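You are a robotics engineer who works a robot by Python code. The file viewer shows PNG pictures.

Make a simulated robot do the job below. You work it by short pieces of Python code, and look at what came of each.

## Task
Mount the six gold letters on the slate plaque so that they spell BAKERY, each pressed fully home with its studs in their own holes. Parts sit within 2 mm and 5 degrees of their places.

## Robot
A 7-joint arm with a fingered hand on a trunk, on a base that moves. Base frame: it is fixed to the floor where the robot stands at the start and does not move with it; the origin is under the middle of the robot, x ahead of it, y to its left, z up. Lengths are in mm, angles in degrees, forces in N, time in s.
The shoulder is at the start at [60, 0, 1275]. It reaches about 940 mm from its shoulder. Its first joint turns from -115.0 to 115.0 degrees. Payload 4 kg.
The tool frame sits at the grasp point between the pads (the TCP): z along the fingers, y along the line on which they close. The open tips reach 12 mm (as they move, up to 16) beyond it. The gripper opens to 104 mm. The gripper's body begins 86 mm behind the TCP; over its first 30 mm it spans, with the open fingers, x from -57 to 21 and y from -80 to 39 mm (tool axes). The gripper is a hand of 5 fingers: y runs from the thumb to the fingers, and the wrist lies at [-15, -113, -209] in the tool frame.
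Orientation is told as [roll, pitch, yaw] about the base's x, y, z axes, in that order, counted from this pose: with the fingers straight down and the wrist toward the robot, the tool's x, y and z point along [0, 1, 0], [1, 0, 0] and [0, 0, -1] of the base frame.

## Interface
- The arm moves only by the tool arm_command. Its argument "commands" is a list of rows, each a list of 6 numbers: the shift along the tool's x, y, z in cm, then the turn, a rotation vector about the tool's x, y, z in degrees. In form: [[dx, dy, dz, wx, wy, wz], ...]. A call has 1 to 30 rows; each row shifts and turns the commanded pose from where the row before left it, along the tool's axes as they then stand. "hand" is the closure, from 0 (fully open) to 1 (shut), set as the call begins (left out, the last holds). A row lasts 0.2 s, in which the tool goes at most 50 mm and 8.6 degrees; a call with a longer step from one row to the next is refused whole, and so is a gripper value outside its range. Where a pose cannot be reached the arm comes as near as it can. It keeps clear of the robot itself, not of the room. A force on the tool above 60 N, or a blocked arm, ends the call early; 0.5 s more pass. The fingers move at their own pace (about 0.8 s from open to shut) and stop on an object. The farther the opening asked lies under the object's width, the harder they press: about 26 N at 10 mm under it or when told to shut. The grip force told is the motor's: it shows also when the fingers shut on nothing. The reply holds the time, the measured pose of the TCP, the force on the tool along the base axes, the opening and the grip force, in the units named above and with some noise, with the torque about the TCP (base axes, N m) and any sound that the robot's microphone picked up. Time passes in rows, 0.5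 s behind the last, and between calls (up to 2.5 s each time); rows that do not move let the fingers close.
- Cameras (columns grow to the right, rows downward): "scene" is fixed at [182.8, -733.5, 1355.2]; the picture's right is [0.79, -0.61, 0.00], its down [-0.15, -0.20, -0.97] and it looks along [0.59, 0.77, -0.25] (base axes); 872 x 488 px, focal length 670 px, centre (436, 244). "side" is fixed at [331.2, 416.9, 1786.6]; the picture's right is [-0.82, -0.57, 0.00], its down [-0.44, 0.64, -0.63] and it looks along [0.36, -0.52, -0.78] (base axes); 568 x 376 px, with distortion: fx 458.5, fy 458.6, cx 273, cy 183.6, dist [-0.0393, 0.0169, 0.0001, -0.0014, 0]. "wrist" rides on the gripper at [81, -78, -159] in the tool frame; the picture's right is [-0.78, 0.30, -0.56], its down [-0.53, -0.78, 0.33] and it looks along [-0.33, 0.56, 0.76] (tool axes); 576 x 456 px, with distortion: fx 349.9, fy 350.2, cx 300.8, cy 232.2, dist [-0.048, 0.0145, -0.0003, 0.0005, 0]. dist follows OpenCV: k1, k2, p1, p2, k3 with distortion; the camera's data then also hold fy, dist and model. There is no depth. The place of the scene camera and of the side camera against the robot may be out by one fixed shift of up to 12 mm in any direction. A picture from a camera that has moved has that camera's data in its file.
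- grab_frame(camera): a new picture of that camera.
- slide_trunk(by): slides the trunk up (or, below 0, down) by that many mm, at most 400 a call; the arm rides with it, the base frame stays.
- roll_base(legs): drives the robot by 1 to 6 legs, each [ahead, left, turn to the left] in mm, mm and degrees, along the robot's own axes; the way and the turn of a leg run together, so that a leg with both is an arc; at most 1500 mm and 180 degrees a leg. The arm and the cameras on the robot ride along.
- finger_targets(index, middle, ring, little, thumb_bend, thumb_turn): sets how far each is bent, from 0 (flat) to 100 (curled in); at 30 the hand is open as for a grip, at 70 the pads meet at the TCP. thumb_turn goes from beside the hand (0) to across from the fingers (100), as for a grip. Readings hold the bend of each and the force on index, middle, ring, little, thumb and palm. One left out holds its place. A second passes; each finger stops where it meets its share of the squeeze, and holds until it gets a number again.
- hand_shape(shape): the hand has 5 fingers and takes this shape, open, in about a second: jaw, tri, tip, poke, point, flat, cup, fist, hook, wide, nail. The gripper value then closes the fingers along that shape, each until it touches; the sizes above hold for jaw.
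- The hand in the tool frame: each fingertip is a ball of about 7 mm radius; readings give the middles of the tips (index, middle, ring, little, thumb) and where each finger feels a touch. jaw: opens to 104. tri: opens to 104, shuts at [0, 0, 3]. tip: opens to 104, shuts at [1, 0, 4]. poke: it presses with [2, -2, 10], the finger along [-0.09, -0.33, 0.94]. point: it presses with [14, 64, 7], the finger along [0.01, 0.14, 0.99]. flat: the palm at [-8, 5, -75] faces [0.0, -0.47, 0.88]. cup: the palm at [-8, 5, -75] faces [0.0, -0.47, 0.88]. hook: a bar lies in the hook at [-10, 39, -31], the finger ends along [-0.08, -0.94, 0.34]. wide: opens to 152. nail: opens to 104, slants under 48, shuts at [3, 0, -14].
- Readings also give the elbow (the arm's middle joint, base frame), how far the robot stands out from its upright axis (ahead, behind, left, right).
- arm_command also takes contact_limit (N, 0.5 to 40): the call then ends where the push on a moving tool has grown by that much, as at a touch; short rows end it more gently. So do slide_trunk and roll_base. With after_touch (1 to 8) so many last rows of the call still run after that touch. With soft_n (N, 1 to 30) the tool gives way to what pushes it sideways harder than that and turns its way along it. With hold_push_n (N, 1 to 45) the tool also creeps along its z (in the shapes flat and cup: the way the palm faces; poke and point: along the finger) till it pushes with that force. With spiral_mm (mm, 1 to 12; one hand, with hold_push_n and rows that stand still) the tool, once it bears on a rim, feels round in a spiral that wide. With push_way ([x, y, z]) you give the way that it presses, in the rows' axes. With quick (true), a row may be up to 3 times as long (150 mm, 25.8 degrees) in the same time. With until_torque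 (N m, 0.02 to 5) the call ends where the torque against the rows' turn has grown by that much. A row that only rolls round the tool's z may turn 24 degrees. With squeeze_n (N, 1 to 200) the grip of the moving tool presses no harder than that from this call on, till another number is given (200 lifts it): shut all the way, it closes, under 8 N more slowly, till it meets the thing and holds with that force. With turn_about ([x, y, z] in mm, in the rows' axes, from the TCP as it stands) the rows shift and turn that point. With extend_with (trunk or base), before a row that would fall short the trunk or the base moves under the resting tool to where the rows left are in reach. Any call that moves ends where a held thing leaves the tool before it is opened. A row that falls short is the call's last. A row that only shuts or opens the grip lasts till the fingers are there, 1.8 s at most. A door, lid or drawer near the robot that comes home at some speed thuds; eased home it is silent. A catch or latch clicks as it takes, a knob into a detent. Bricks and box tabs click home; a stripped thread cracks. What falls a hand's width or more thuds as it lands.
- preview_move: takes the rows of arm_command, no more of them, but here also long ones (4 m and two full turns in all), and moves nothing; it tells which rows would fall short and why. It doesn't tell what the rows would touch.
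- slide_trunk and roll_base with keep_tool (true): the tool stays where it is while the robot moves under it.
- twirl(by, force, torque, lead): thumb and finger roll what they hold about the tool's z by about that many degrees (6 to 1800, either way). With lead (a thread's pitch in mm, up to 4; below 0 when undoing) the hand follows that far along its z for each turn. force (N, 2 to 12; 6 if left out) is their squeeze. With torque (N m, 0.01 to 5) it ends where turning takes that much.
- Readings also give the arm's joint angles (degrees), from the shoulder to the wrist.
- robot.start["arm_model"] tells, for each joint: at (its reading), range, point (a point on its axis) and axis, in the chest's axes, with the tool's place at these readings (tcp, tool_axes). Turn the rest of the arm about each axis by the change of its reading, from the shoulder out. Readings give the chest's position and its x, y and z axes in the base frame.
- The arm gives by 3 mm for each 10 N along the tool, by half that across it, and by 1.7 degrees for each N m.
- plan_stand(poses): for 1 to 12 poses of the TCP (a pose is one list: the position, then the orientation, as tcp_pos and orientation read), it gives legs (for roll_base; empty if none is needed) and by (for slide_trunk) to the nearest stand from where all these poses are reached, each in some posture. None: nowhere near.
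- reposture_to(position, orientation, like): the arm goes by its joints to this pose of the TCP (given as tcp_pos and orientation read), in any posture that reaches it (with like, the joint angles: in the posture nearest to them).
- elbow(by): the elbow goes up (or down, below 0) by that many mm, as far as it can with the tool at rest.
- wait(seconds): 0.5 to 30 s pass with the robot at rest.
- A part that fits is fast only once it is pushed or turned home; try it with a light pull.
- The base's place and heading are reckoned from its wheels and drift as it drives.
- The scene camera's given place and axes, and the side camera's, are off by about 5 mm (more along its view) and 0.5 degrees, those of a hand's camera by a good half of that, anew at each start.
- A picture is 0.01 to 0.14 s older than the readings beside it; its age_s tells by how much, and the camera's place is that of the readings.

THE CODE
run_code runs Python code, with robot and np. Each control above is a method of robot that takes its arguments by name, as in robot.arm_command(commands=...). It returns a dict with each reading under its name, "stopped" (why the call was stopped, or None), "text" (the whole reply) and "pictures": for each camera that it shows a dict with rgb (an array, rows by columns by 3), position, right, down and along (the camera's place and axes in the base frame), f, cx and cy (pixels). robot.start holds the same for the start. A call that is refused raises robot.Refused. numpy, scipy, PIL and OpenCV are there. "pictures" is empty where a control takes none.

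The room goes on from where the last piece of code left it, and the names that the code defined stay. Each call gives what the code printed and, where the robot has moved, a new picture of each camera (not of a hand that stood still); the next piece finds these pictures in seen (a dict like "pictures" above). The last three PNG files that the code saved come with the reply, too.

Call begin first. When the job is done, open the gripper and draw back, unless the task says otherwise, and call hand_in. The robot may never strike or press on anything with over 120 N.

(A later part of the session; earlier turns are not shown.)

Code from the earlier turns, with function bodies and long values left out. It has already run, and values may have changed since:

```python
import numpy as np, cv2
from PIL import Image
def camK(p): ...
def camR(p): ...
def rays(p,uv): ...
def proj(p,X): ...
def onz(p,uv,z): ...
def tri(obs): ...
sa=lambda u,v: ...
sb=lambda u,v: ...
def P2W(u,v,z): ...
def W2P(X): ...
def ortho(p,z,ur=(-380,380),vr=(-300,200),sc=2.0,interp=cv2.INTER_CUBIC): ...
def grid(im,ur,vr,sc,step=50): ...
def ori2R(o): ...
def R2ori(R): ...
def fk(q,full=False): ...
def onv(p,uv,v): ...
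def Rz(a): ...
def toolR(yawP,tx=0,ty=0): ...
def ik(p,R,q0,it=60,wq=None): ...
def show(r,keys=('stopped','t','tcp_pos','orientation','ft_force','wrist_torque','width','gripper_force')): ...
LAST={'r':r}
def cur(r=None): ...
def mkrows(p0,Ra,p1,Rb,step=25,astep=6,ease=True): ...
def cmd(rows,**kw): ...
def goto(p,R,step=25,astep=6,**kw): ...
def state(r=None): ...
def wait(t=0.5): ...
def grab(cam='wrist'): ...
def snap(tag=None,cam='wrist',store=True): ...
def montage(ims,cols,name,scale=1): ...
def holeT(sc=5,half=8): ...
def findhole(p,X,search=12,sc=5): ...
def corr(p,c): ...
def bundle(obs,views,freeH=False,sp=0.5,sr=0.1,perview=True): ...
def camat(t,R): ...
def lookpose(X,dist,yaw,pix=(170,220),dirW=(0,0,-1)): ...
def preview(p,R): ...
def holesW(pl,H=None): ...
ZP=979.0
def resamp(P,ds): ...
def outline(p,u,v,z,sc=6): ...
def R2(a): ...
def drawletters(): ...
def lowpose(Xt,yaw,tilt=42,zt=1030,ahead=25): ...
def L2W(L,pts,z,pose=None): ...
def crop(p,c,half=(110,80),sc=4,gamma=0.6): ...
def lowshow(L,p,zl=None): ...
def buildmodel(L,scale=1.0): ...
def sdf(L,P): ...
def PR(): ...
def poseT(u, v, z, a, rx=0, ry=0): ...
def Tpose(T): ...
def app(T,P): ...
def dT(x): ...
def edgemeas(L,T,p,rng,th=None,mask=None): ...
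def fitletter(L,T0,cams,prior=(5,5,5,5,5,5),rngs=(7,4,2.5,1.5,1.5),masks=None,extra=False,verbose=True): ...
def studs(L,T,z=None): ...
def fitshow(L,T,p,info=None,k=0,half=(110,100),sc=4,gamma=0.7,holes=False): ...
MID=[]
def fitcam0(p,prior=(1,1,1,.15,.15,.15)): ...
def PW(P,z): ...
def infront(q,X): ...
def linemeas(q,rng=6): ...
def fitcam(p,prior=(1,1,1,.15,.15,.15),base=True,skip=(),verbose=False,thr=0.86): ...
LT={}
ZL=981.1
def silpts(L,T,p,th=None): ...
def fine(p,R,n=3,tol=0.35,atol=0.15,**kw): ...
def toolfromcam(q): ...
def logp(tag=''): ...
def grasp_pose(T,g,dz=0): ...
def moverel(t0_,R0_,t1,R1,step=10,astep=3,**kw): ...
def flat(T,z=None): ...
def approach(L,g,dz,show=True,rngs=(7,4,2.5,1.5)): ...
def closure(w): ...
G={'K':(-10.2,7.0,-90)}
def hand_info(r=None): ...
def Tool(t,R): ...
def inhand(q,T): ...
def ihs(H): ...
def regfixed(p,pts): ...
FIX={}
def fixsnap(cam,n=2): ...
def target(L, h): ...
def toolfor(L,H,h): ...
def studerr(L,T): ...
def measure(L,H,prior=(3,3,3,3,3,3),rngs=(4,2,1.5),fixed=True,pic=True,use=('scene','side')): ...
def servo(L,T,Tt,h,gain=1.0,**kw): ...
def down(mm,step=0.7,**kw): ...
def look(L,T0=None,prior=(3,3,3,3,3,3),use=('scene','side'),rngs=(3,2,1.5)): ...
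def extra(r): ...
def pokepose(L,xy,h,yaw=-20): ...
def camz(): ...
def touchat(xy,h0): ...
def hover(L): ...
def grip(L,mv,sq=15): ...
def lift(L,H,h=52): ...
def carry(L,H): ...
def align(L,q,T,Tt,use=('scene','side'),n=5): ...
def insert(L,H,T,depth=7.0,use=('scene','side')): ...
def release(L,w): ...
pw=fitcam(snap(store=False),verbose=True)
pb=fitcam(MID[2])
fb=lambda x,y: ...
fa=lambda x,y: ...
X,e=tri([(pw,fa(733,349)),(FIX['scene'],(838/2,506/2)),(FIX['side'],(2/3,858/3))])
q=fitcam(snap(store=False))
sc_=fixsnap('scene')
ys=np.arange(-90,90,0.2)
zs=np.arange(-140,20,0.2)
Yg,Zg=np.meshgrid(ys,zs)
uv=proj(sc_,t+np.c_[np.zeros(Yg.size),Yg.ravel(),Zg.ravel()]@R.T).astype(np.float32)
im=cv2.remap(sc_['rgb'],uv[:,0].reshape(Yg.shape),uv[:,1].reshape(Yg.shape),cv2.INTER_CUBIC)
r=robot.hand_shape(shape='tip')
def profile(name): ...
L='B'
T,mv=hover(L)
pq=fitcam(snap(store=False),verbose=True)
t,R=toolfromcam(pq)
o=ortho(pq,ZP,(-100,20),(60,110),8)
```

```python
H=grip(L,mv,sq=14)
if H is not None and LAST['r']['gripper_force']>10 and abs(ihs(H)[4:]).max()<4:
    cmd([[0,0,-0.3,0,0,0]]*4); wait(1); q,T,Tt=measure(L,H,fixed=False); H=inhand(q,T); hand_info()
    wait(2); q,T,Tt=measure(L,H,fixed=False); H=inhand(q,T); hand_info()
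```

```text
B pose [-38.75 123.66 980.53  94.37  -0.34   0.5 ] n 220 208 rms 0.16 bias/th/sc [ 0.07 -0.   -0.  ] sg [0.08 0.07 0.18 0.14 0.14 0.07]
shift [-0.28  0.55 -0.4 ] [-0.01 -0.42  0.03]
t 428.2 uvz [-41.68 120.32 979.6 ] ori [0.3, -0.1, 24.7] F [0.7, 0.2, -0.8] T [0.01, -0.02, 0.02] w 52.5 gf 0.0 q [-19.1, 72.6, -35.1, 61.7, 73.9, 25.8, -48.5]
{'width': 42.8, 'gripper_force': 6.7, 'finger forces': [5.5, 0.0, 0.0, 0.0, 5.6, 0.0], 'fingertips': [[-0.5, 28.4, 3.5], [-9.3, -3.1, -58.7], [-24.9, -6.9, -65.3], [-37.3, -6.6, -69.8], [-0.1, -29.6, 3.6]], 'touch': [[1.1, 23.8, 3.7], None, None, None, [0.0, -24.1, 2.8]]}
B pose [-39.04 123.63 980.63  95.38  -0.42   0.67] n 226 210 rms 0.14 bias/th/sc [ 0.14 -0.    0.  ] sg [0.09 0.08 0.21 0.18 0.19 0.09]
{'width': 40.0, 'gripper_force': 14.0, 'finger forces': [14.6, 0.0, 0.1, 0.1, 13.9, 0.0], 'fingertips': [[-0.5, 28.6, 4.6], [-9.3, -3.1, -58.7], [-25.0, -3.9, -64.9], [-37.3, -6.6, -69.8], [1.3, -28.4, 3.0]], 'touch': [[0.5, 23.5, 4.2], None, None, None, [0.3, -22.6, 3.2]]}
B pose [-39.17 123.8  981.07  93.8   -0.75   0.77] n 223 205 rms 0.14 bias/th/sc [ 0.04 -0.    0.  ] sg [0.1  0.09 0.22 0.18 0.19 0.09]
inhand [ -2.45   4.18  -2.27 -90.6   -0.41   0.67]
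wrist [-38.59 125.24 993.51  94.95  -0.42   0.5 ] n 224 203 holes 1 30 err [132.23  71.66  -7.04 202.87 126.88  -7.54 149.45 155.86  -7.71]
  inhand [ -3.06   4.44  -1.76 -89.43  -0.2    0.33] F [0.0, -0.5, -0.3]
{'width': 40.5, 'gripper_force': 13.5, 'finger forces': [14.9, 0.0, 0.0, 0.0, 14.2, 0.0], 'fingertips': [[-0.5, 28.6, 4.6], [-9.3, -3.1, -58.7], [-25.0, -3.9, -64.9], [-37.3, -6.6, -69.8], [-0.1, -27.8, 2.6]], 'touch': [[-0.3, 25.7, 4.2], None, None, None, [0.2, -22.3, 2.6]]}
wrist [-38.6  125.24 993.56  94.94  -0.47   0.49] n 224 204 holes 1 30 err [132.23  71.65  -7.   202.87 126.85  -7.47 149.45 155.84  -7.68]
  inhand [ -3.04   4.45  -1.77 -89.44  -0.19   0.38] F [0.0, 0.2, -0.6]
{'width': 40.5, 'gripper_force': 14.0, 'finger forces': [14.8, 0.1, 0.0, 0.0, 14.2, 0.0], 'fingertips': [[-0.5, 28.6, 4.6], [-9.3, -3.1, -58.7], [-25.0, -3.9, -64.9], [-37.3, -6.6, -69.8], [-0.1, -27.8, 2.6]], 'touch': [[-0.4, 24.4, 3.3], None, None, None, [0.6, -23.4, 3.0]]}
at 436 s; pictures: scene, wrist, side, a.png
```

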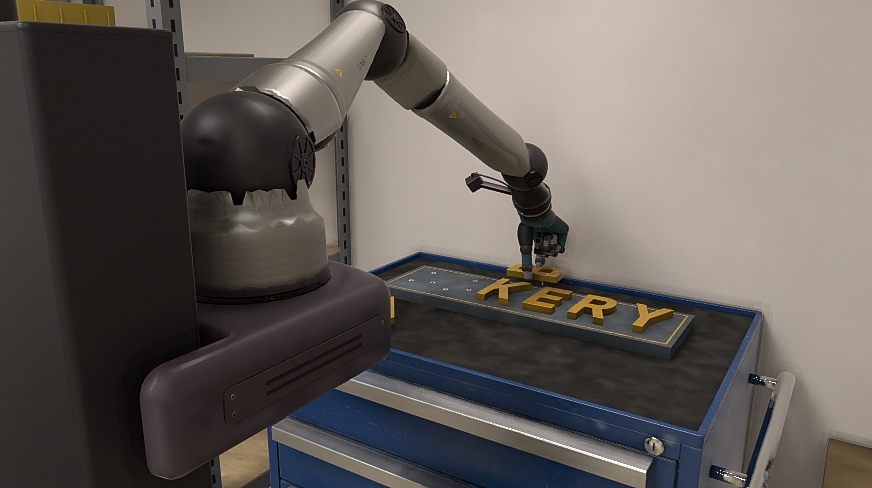

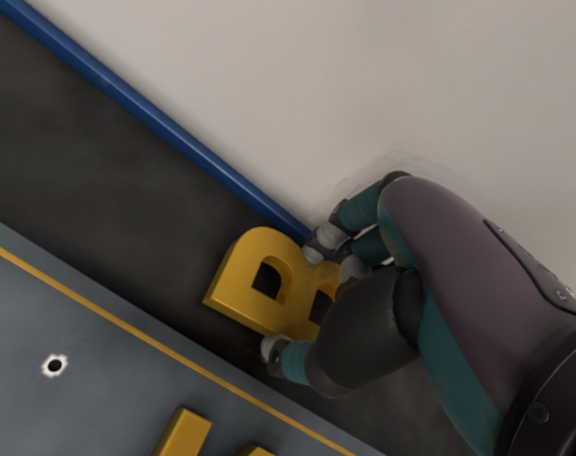

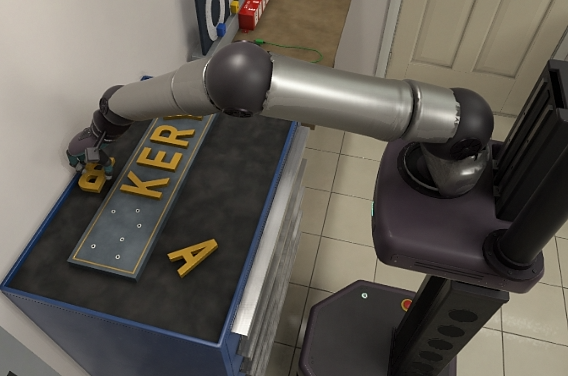

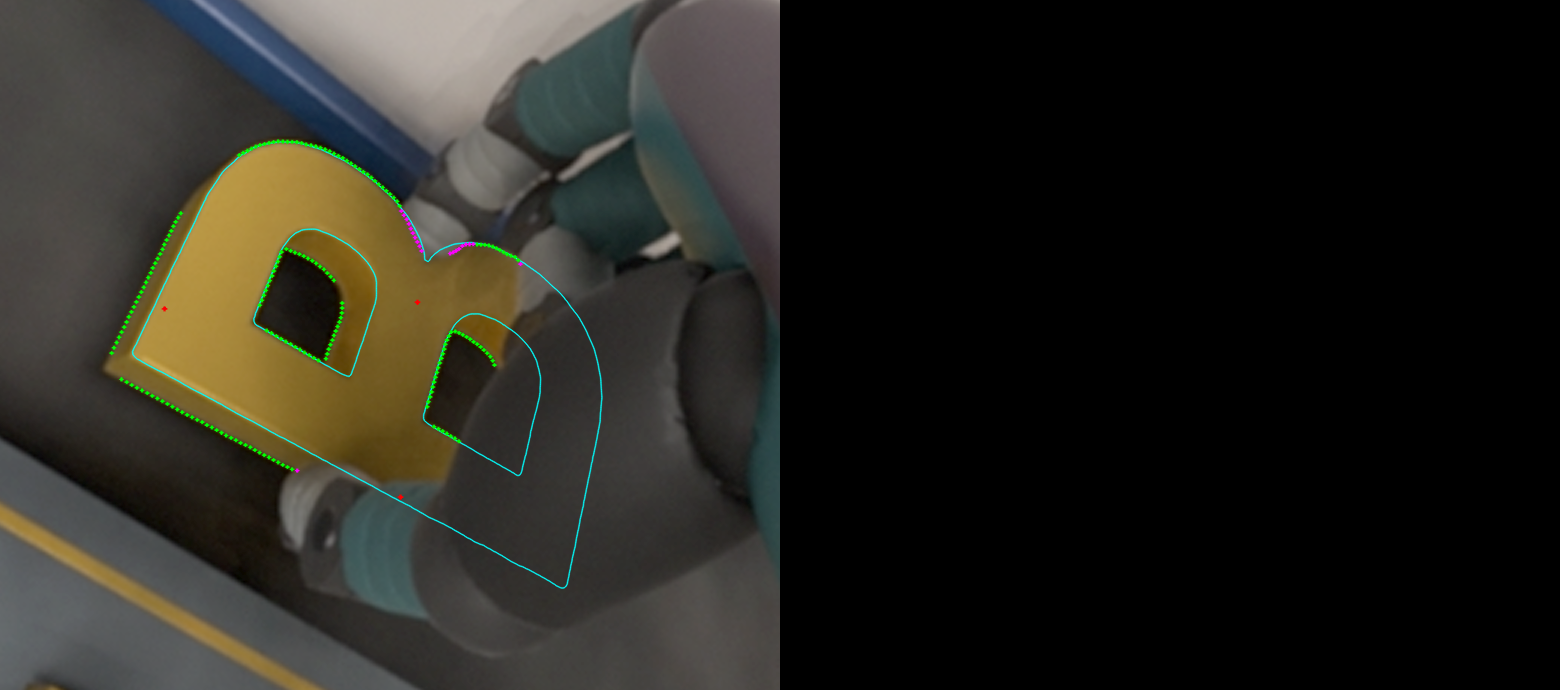

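```python
down(-44,step=8)
goto(P2W(-130,-10,1038),cur()[1],step=15); hand_info()
goto(P2W(-170,-10,1038),toolR(-45),step=15,astep=4); state(); print('elbow',W2P(LAST['r']['elbow']),LAST['r']['elbow'][2])
res_=carry(L,H)
if res_:
    q,T,Tt=align(L,*res_); H=inhand(q,T)
```

```text
{'width': 40.3, 'gripper_force': 13.9, 'finger forces': [15.4, 0.0, 0.0, 0.0, 13.9, 0.0], 'fingertips': [[-0.5, 28.6, 4.6], [-9.3, -3.1, -58.7], [-25.0, -3.9, -64.9], [-37.3, -6.6, -69.8], [-0.5, -27.9, 2.1]], 'touch': [[-0.1, 25.3, 4.3], None, None, None, [0.4, -22.9, 3.2]]}
t 444.1 uvz [-169.96  -11.2  1038.3 ] ori [-0.1, -0.1, -24.6] F [0.7, -0.1, -1.0] T [0.01, -0.03, -0.02] w 40.3 gf 14.1 q [-64.3, 82.2, -75.9, 79.1, 54.0, 48.0, 44.2]
elbow [-314.63 -437.26] 1320.8
every row is in reach
t 449.0 uvz [-204.59    2.12 1019.6 ] ori [0.0, -0.7, -70.3] F [0.1, 0.5, -0.4] T [0.01, 0.0, -0.01] w 40.3 gf 14.3 q [-49.4, 90.4, -81.9, 40.7, 47.1, 91.1, 101.0]
{'width': 40.3, 'gripper_force': 14.3, 'finger forces': [16.1, 0.1, 0.0, 0.0, 13.7, 0.0], 'fingertips': [[-0.5, 28.6, 4.6], [-9.3, -3.1, -58.7], [-25.0, -3.9, -64.9], [-37.3, -6.6, -69.8], [-0.5, -27.9, 2.1]], 'touch': [[-0.8, 24.3, 3.5], None, None, None, [0.2, -23.1, 3.2]]}
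elbow [-264.77 -360.8 ] 1262.2
wrist [-200.8    -3.07 1022.72    0.17   -0.72    0.45] n 221 197 holes 2 91 err [-1.09 -3.38 21.3  -0.91 -3.41 22.13 -0.94 -3.29 21.69]
joint [-199.99   -3.88 1020.71    0.35    0.18   -0.18] [223, 205, 0] 374 err [-0.16 -3.87 19.8   0.21 -3.93 19.58  0.15 -3.68 19.74]
  inhand [ -3.19   4.87  -0.9  -89.1   -0.25   0.41] F [0.1, 0.5, -0.4]
wrist [-200.25    2.25 1007.96   -0.88   -1.69    1.72] n 214 174 holes 2 84 err [-0.31  1.74  6.07 -1.2   1.93  8.17 -1.07  1.29  6.69]
joint [-199.62    1.43 1006.16   -0.84   -1.11    0.64] [211, 204, 0] 374 err [ 0.72  1.14  4.5  -0.15  1.31  5.78 -0.01  0.72  5.15]
  inhand [ -3.31   4.84  -0.86 -89.74   0.69   0.85] F [-0.7, 0.1, -0.4]
wrist [-199.35    1.7  1006.77   -0.39   -1.19    1.49] n 218 176 holes 2 87 err [ 0.34  1.3   5.2  -0.05  1.39  6.72  0.    1.1   5.47]
joint [-198.71    0.84 1004.91   -0.48   -0.74    0.41] [218, 209, 0] 383 err [1.47 0.64 3.46 0.97 0.73 4.31 1.05 0.39 3.9 ]
  inhand [ -3.25   4.72  -1.08 -89.87   0.89   0.91] F [-0.3, -0.4, -0.2]
wrist [-200.46    0.76 1005.56    0.09   -1.09    0.91] n 216 183 holes 2 87 err [-0.88  0.32  3.97 -0.77  0.31  5.26 -0.79  0.37  4.44]
joint [-199.66   -0.16 1003.48    0.17   -0.31   -0.14] [216, 206, 0] 388 err [ 0.27 -0.31  2.23  0.45 -0.34  2.54  0.42 -0.22  2.58]
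  inhand [ -3.29   4.8   -0.94 -89.74   0.68   0.83] F [0.5, 0.4, -0.6]
wrist [-201.18    1.05 1005.14    0.16   -0.6     1.09] n 213 177 holes 2 86 err [-1.72  0.79  3.92 -1.54  0.76  4.73 -1.58  0.88  3.86]
joint [-200.46    0.22 1003.23    0.18    0.02   -0.01] [214, 201, 0] 379 err [-0.58  0.2   2.24 -0.39  0.17  2.22 -0.42  0.29  2.23]
  inhand [ -3.3    4.79  -0.96 -89.77   0.7    0.79] F [0.1, 0.4, -1.0]
wrist [-200.75    0.67 1004.62    0.14   -0.52    1.06] n 207 174 holes 1 86 err [-1.25  0.44  3.45 -1.1   0.42  4.18 -1.13  0.51  3.34]
joint [-200.15   -0.05 1002.98    0.2     0.04   -0.05] [205, 202, 0] 375 err [-0.27 -0.06  2.01 -0.06 -0.1   1.95 -0.09  0.04  1.99]
  inhand [ -3.26   4.73  -1.03 -89.75   0.71   0.75] F [-0.2, 0.1, -0.3]
at 453 s; pictures: scene, wrist, side, a.png
```

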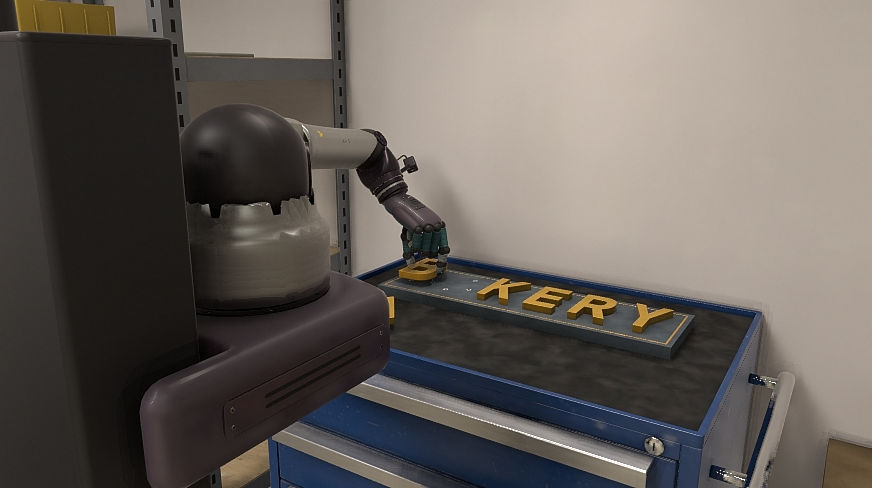

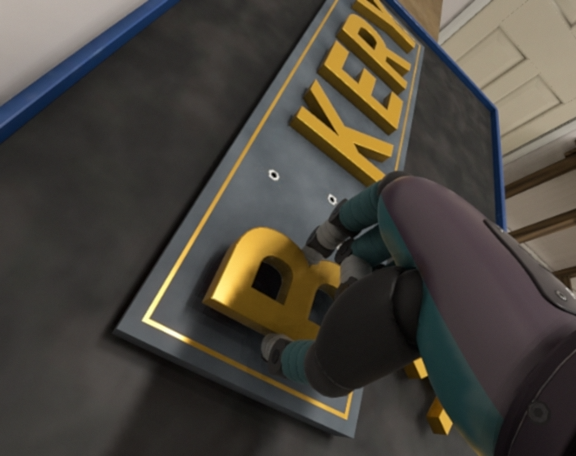

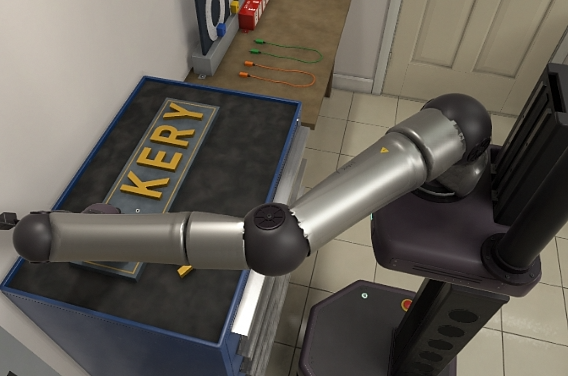

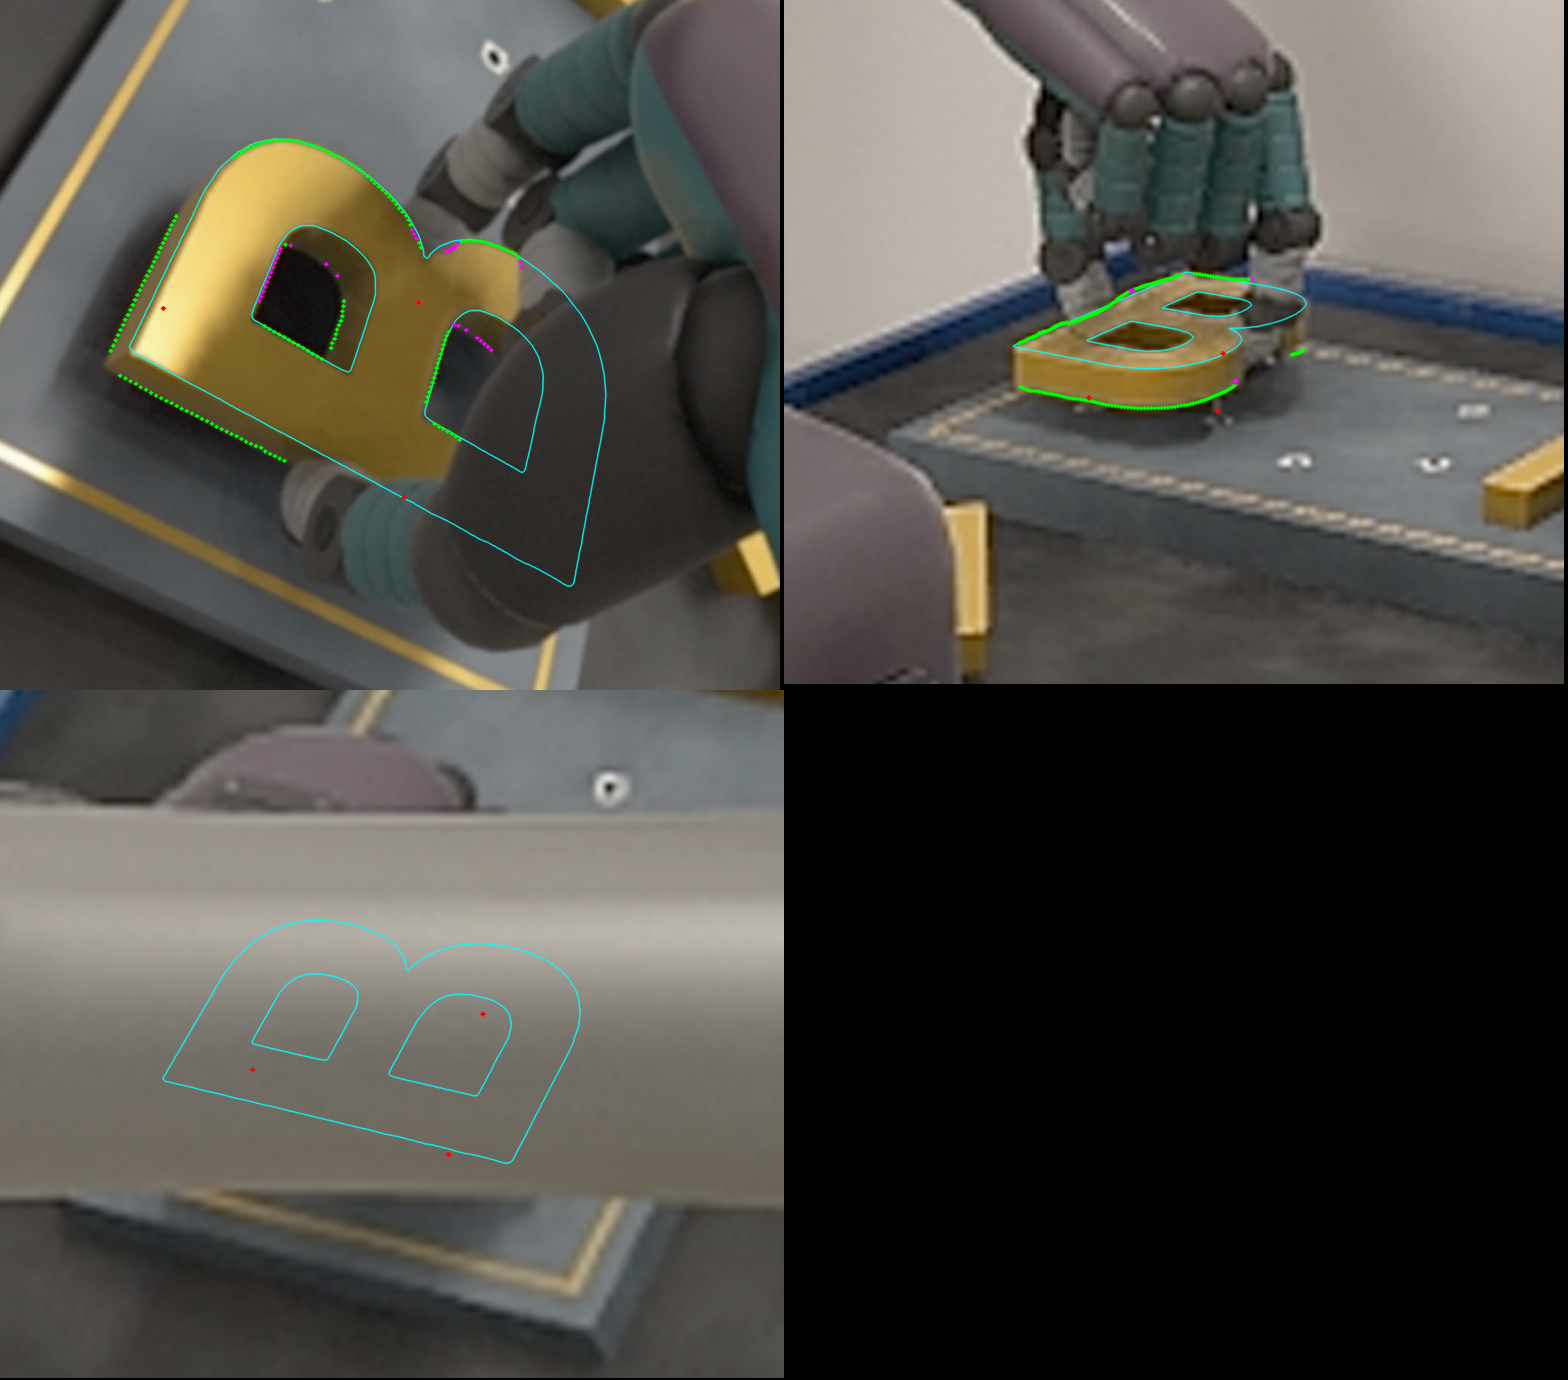

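```python
q,T,Tt=insert(L,H,T,6.0); H=inhand(q,T)
if studerr(L,T)[:,2].max()<-4: q,T=release(L,55)
```

```text
force [-0.28, -0.89, -0.47] []
t 456.2 uvz [-204.13    4.51  994.1 ] ori [0.7, -1.0, -70.4] F [0.6, -0.7, -1.1] T [0.0, -0.03, -0.07] w 39.5 gf 14.0 q [-48.5, 92.6, -80.8, 38.7, 47.2, 89.5, 103.5]
{'width': 39.5, 'gripper_force': 14.0, 'finger forces': [16.1, 0.1, 0.1, 0.0, 12.8, 0.0], 'fingertips': [[-0.5, 28.6, 4.6], [-9.3, -3.1, -58.7], [-25.0, -3.9, -64.9], [-37.3, -6.6, -69.8], [-0.5, -27.9, 2.1]], 'touch': [[0.0, 24.3, 4.0], None, None, None, [-0.7, -23.0, 4.3]]}
wrist [-200.53    0.51  996.53   -0.41   -1.      0.78] n 195 168 holes 2 81 err [-0.55  0.19 -5.03 -0.97  0.27 -3.84 -0.91 -0.02 -4.56]
joint [-200.08   -0.06  995.49    0.06    0.21   -0.06] [189, 203, 0] 371 err [-0.1   0.01 -5.38 -0.04  0.   -5.61 -0.05  0.04 -5.53]
  inhand [ -3.42   4.68  -1.07 -89.3    0.48   0.81] F [0.6, -0.7, -1.1]
{'width': 55.7, 'gripper_force': 0.1, 'finger forces': [0.0, 0.0, 0.1, 0.0, 0.0, 0.0], 'fingertips': [[-0.5, 34.4, 3.0], [-9.3, -4.5, -46.9], [-24.5, -6.5, -55.2], [-37.5, -7.9, -61.9], [0.2, -36.2, 2.8]]}
[]
t 460.5 uvz [-203.55    6.1  1026.1 ] ori [0.9, -0.9, -70.3] F [-0.5, 0.7, -0.2] T [0.0, -0.01, -0.02] w 55.7 gf 0.0 q [-48.8, 89.7, -81.1, 39.8, 45.6, 90.9, 101.6]
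B wrist [-200.04   -0.2   990.6    -0.16   -0.05    1.02] n 217 206 holes 3 83 err [ -0.32  -0.19 -10.25  -0.48  -0.16 -10.02  -0.46  -0.27 -10.74]
B joint [-200.18   -0.15  990.88    0.      0.32    0.46] [226, 252, 14] 461 err [ -0.36  -0.02  -9.81  -0.36  -0.02 -10.07  -0.36  -0.02 -10.33]
at 461 s; pictures: scene, wrist, side, a.png
```

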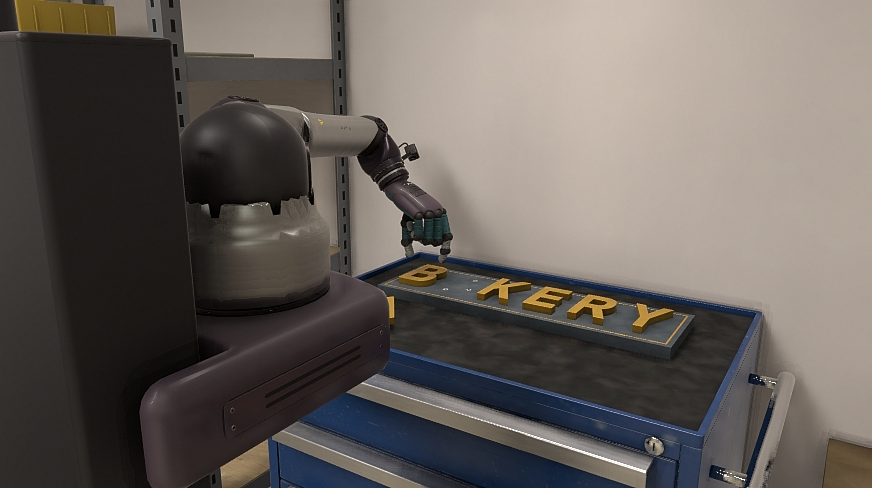

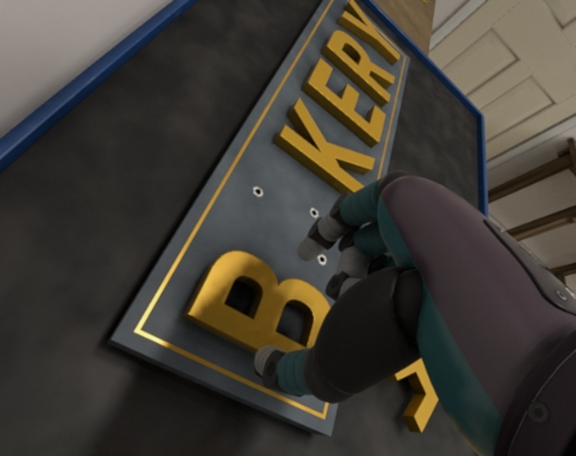

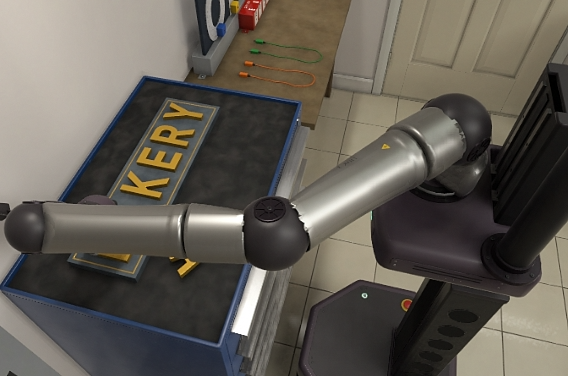

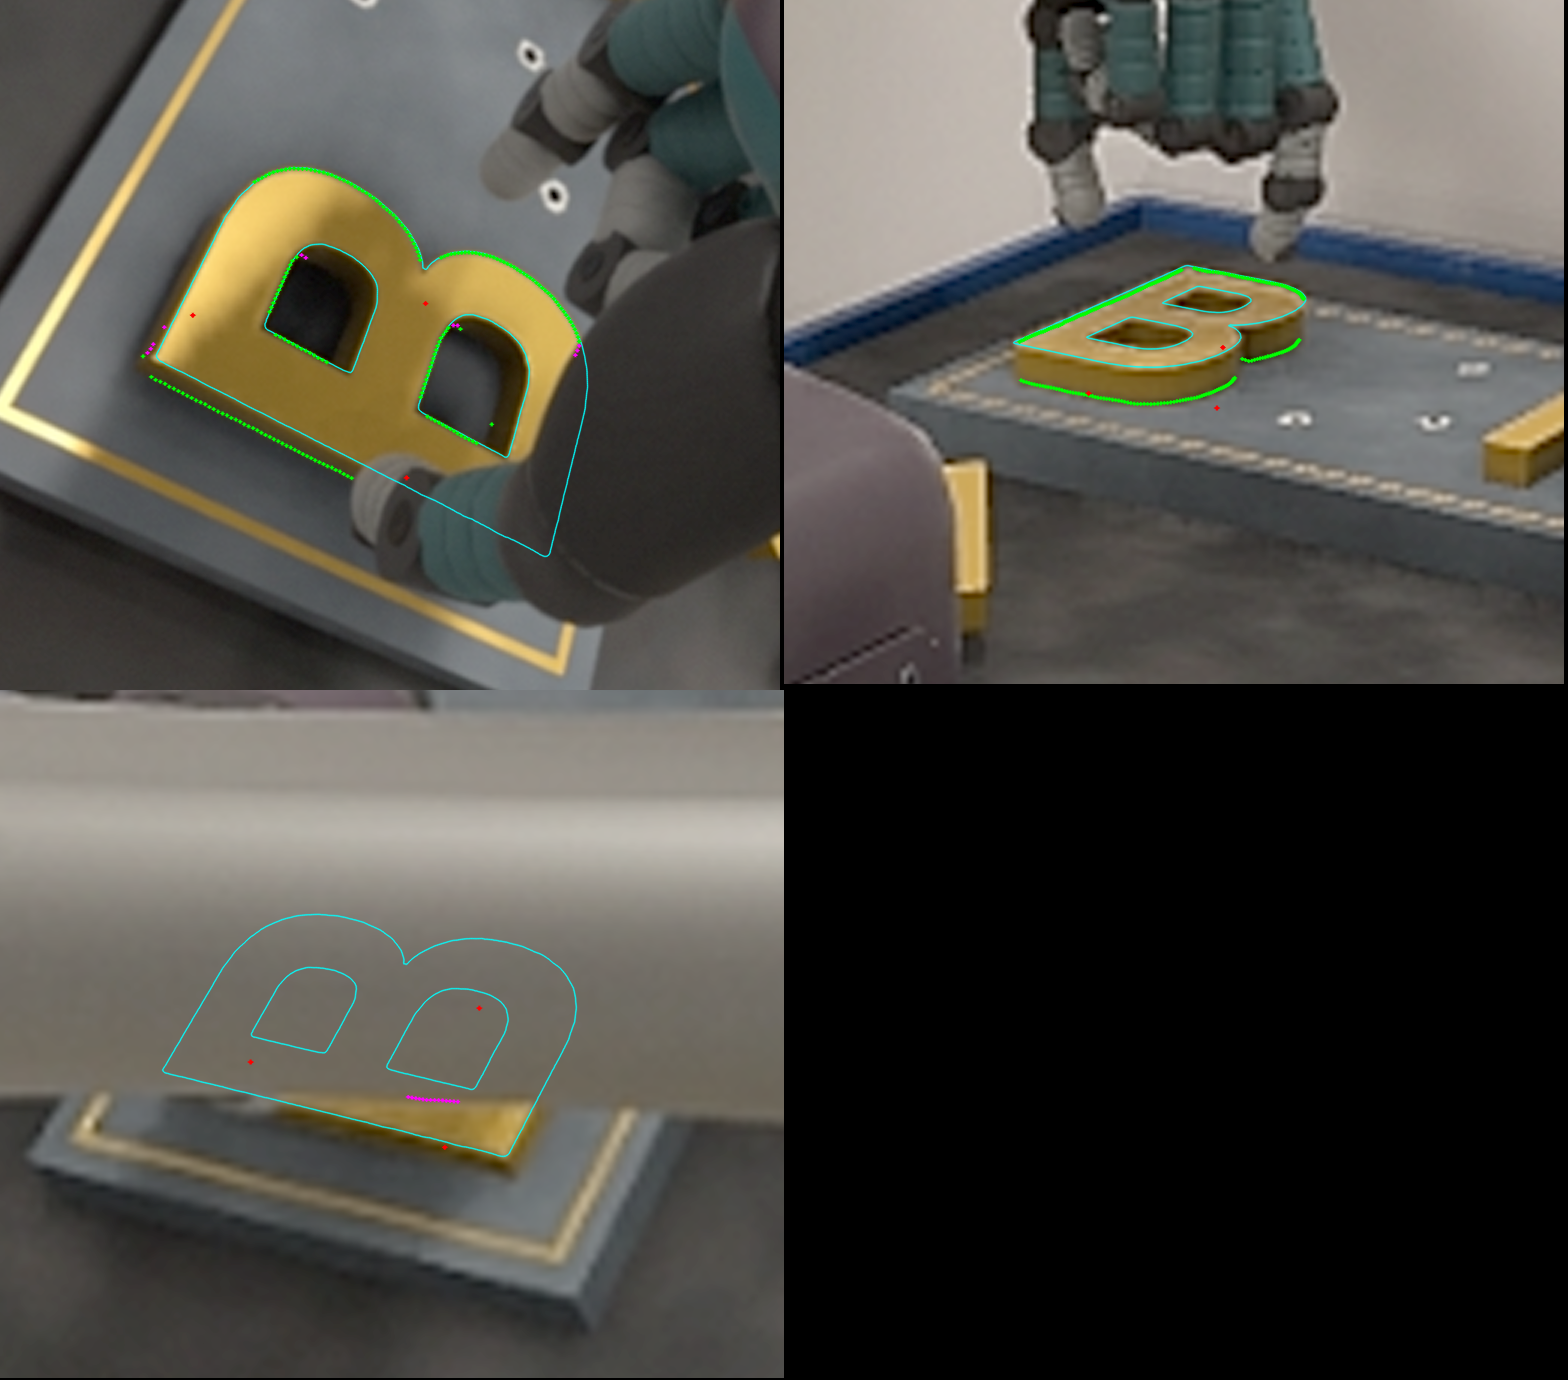

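```python
goto(cur()[0]+[0,0,35],cur()[1]); goto(P2W(-120,-60,1070),toolR(-20)); print('elbow',W2P(LAST['r']['elbow']),LAST['r']['elbow'][2])
r=robot.elbow(by=200); LAST['r']=r; state(); print('elbow',W2P(r['elbow']),r['elbow'][2],extra(r))
r=robot.hand_shape(shape='tri'); LAST['r']=r
G['A']=(-0.3,-9.0,90,58)
L='A'; T,mv=hover(L)
```

```text
elbow [-236.99 -444.38] 1477.1
t 467.3 uvz [-118.02  -59.36 1069.3 ] ori [0.0, -0.2, 0.5] F [0.2, 0.0, -0.5] T [0.03, -0.02, 0.0] w 55.7 gf 0.0 q [-32.2, 38.2, -17.1, 102.4, -48.7, 17.1, 85.1]
elbow [-116.5  -406.45] 1540.6 ['out of reach, approached as far as the arm can: row 1']
every row is in reach
t 472.0 uvz [-179.15 -161.73 1015.2 ] ori [-0.1, 0.0, -21.0] F [0.1, -0.2, 0.0] T [0.04, -0.01, -0.01] w 59.7 gf 0.0 q [-56.7, 46.2, -25.3, 107.8, -41.2, 28.6, 117.1]
elbow [-209.38 -450.74] 1517.5
A pose [-174.21 -167.62  979.57 -131.2     0.52   -0.01] n 183 167 rms 0.22 bias/th/sc [ 0.4  0.  -0. ] sg [0.17 0.17 0.41 0.17 0.18 0.1 ]
shift [-0.29 -0.14 22.31] [-0.04  0.08  0.04]
A pose [-172.03 -168.67  979.37 -131.3     0.56   -0.08] n 226 212 rms 0.19 bias/th/sc [ 0.4  0.  -0. ] sg [0.11 0.12 0.27 0.15 0.16 0.07]
shift [-0.96 -0.49 13.43] [-0.03  0.15  0.12]
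t 473.8 uvz [-178.95 -160.63  992.1 ] ori [-0.1, 0.0, -21.0] F [0.7, 0.5, -1.0] T [0.01, 0.01, -0.03] w 59.7 gf 0.1 q [-57.2, 50.0, -26.0, 107.0, -41.3, 26.2, 119.2]
{'width': 59.7, 'gripper_force': 0.1, 'finger forces': [0.0, 0.0, 0.0, 0.0, 0.0, 0.1], 'fingertips': [[8.8, 35.2, 3.5], [-9.0, 36.1, 3.9], [-25.7, -7.2, -55.1], [-35.6, -8.0, -60.9], [-0.2, -36.8, 3.0]]}
at 474 s; pictures: scene, wrist, side, a.png
```

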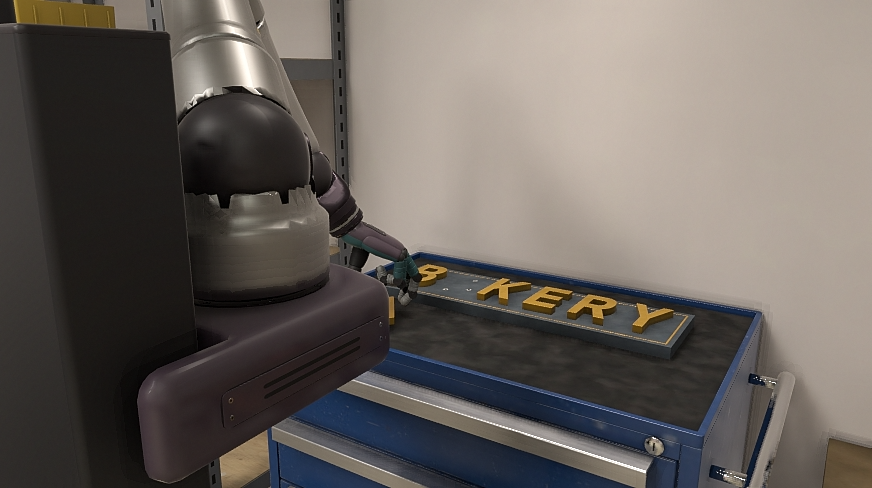

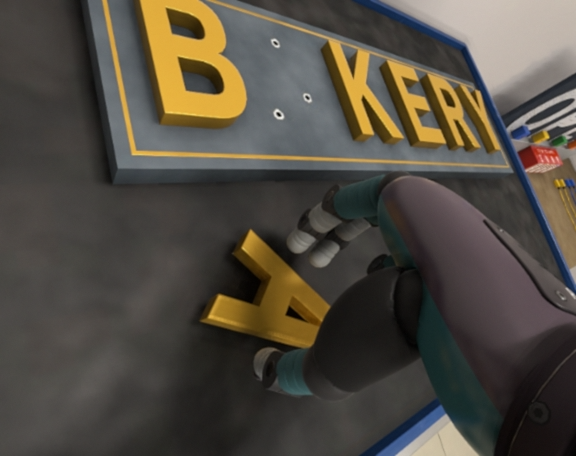

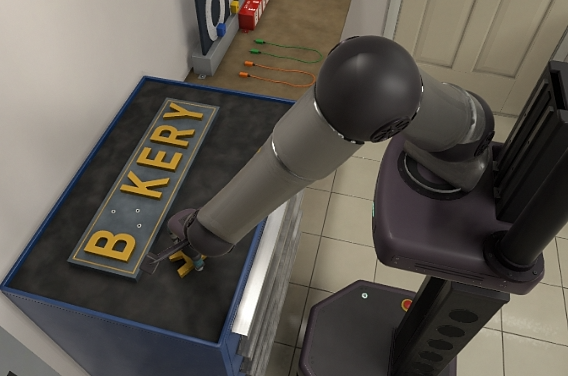

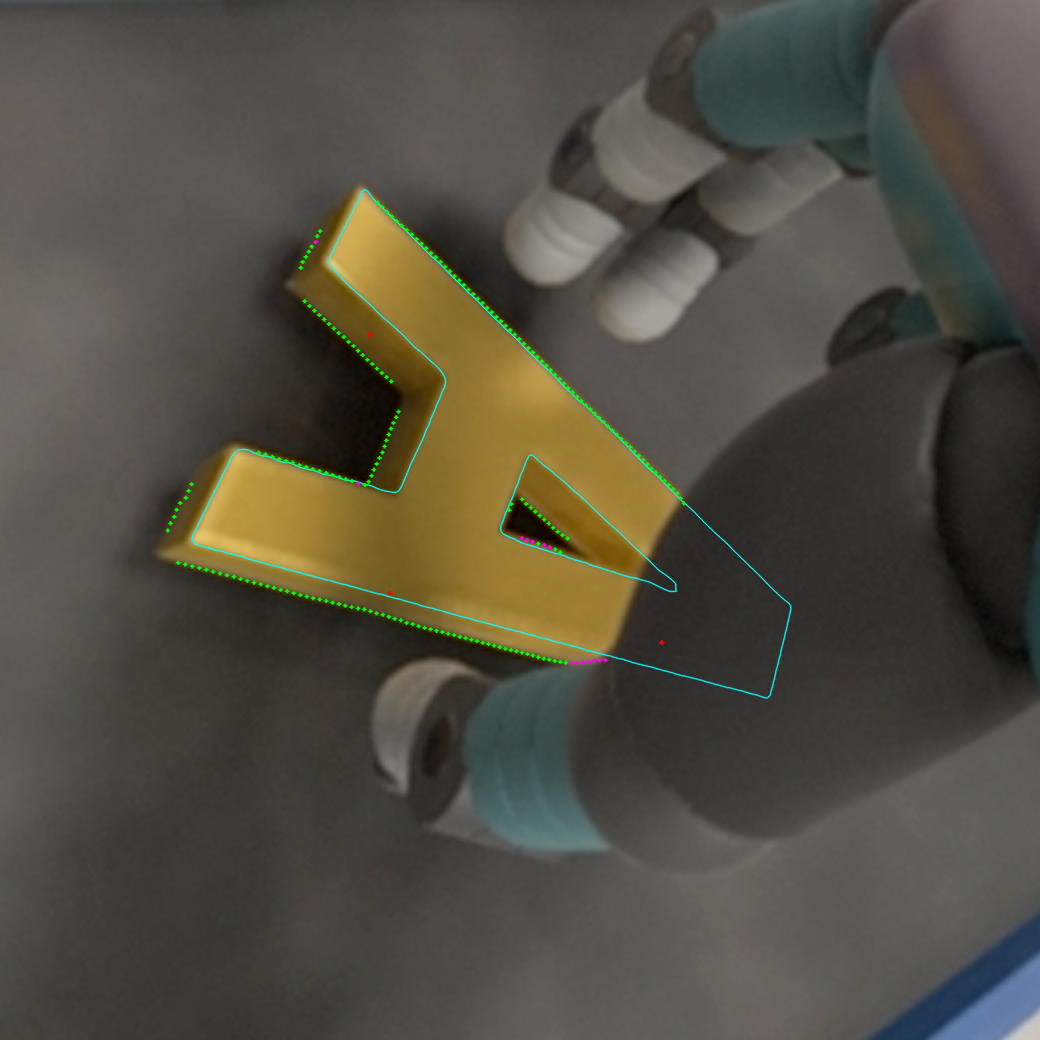

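```python
pq=fitcam(snap(store=False),verbose=True); T2,_=fitletter(L,LT[L],pq,prior=(4,4,.1,.1,.1,4),rngs=(3,2,1.5))
t0_,R0_=toolfromcam(pq); t1,R1=grasp_pose(flat(T2,ZL),G[L],0.5); print(R0_.T@(t1-t0_))
H=grip(L,(t0_,R0_,t1,R1),sq=13)
if H is not None and LAST['r']['gripper_force']>10 and abs(ihs(H)[4:]).max()<4:
    cmd([[0,0,-0.3,0,0,0]]*4); wait(1); q,T,Tt=measure(L,H,fixed=False); H=inhand(q,T); hand_info()
    wait(2); q,T,Tt=measure(L,H,fixed=False); H=inhand(q,T); hand_info()
```

```text
cam {'x': array([-0.15, -0.7 , -1.38, -0.05,  0.02,  0.  ]), 'holes': [3, 4, 5], 'nl': 60, 'rms': 0.26718053986658324}
A pose [-173.1  -168.49  980.91 -131.4     0.35   -0.12] n 223 207 rms 0.19 bias/th/sc [ 0.35  0.   -0.  ] sg [0.05 0.06 0.09 0.09 0.09 0.06]
[-0.85 -0.61 12.9 ]
A pose [-172.09 -168.37  980.17 -131.26    0.54   -0.07] n 208 199 rms 0.18 bias/th/sc [ 0.4  0.  -0. ] sg [0.1  0.12 0.25 0.14 0.15 0.07]
shift [ 0.53 -0.35  0.27] [ 0.09 -0.29 -0.34]
t 476.1 uvz [-178.6  -162.57  978.9 ] ori [0.4, -0.1, -21.4] F [0.3, 0.1, 0.2] T [-0.01, 0.03, -0.03] w 59.7 gf 0.0 q [-58.0, 52.4, -26.8, 106.9, -41.2, 24.4, 121.3]
{'width': 33.9, 'gripper_force': 5.4, 'finger forces': [4.1, 2.2, 0.1, 0.0, 6.4, 0.1], 'fingertips': [[8.9, 23.1, 4.9], [-8.7, 22.6, 4.1], [-25.1, -6.4, -64.9], [-37.6, -6.0, -70.5], [0.3, -27.9, 3.1]], 'touch': [[10.2, 19.6, 4.0], [-8.6, 15.3, 4.2], None, None, [2.1, -22.6, 3.2]]}
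A pose [-173.56 -169.58  980.3  -129.12   -0.04    0.78] n 187 167 rms 0.20 bias/th/sc [ 0.37  0.   -0.  ] sg [0.14 0.15 0.35 0.2  0.25 0.1 ]
{'width': 32.8, 'gripper_force': 13.5, 'finger forces': [8.5, 5.2, 0.1, 0.1, 13.7, 0.0], 'fingertips': [[8.9, 23.2, 4.2], [-9.0, 21.5, 4.2], [-25.4, -4.7, -66.4], [-36.9, -6.0, -71.4], [0.3, -27.9, 3.1]], 'touch': [[9.7, 19.2, 4.1], [-8.0, 16.2, 2.8], None, None, [1.4, -23.8, 3.0]]}
A pose [-173.87 -169.52  980.46 -128.28    0.02    0.35] n 186 172 rms 0.22 bias/th/sc [ 0.36  0.   -0.  ] sg [0.14 0.15 0.34 0.2  0.26 0.1 ]
inhand [-7.87 -2.56 -1.36 93.32  0.01  0.31]
wrist [-174.89 -170.16  992.72 -128.3    -0.48    0.21] n 187 179 holes 3 61 err [ -23.58 -235.14   -8.19  -46.12 -106.06   -8.52  -87.11 -165.92   -8.17]
  inhand [-7.71 -2.55 -1.54 93.36  0.41  0.52] F [0.1, 0.4, -0.2]
{'width': 32.8, 'gripper_force': 12.6, 'finger forces': [8.4, 5.2, 0.0, 0.1, 13.6, 0.1], 'fingertips': [[8.9, 23.2, 4.2], [-9.0, 21.5, 4.2], [-25.4, -4.7, -66.4], [-36.9, -6.0, -71.4], [0.3, -27.9, 3.1]], 'touch': [[10.3, 19.6, 4.9], [-8.6, 16.6, 3.0], None, None, [1.0, -22.0, 3.3]]}
wrist [-175.19 -170.26  992.31 -129.23    0.22    0.99] n 182 175 holes 3 61 err [ -24.59 -235.47   -9.32  -46.16 -105.71   -8.37  -87.8  -165.47   -8.41]
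  inhand [-7.56 -2.81 -1.14 92.43 -0.64  0.52] F [-0.7, -1.2, -0.8]
{'width': 31.4, 'gripper_force': 13.3, 'finger forces': [8.1, 5.0, 0.1, 0.0, 13.0, 0.0], 'fingertips': [[8.9, 23.2, 4.2], [-9.0, 21.5, 4.2], [-25.4, -4.7, -66.4], [-36.9, -6.0, -71.4], [0.3, -27.9, 3.1]], 'touch': [[9.1, 19.0, 4.2], [-8.1, 16.3, 4.6], None, None, [1.7, -22.8, 3.1]]}
at 484 s; pictures: scene, wrist, side, a.png
```

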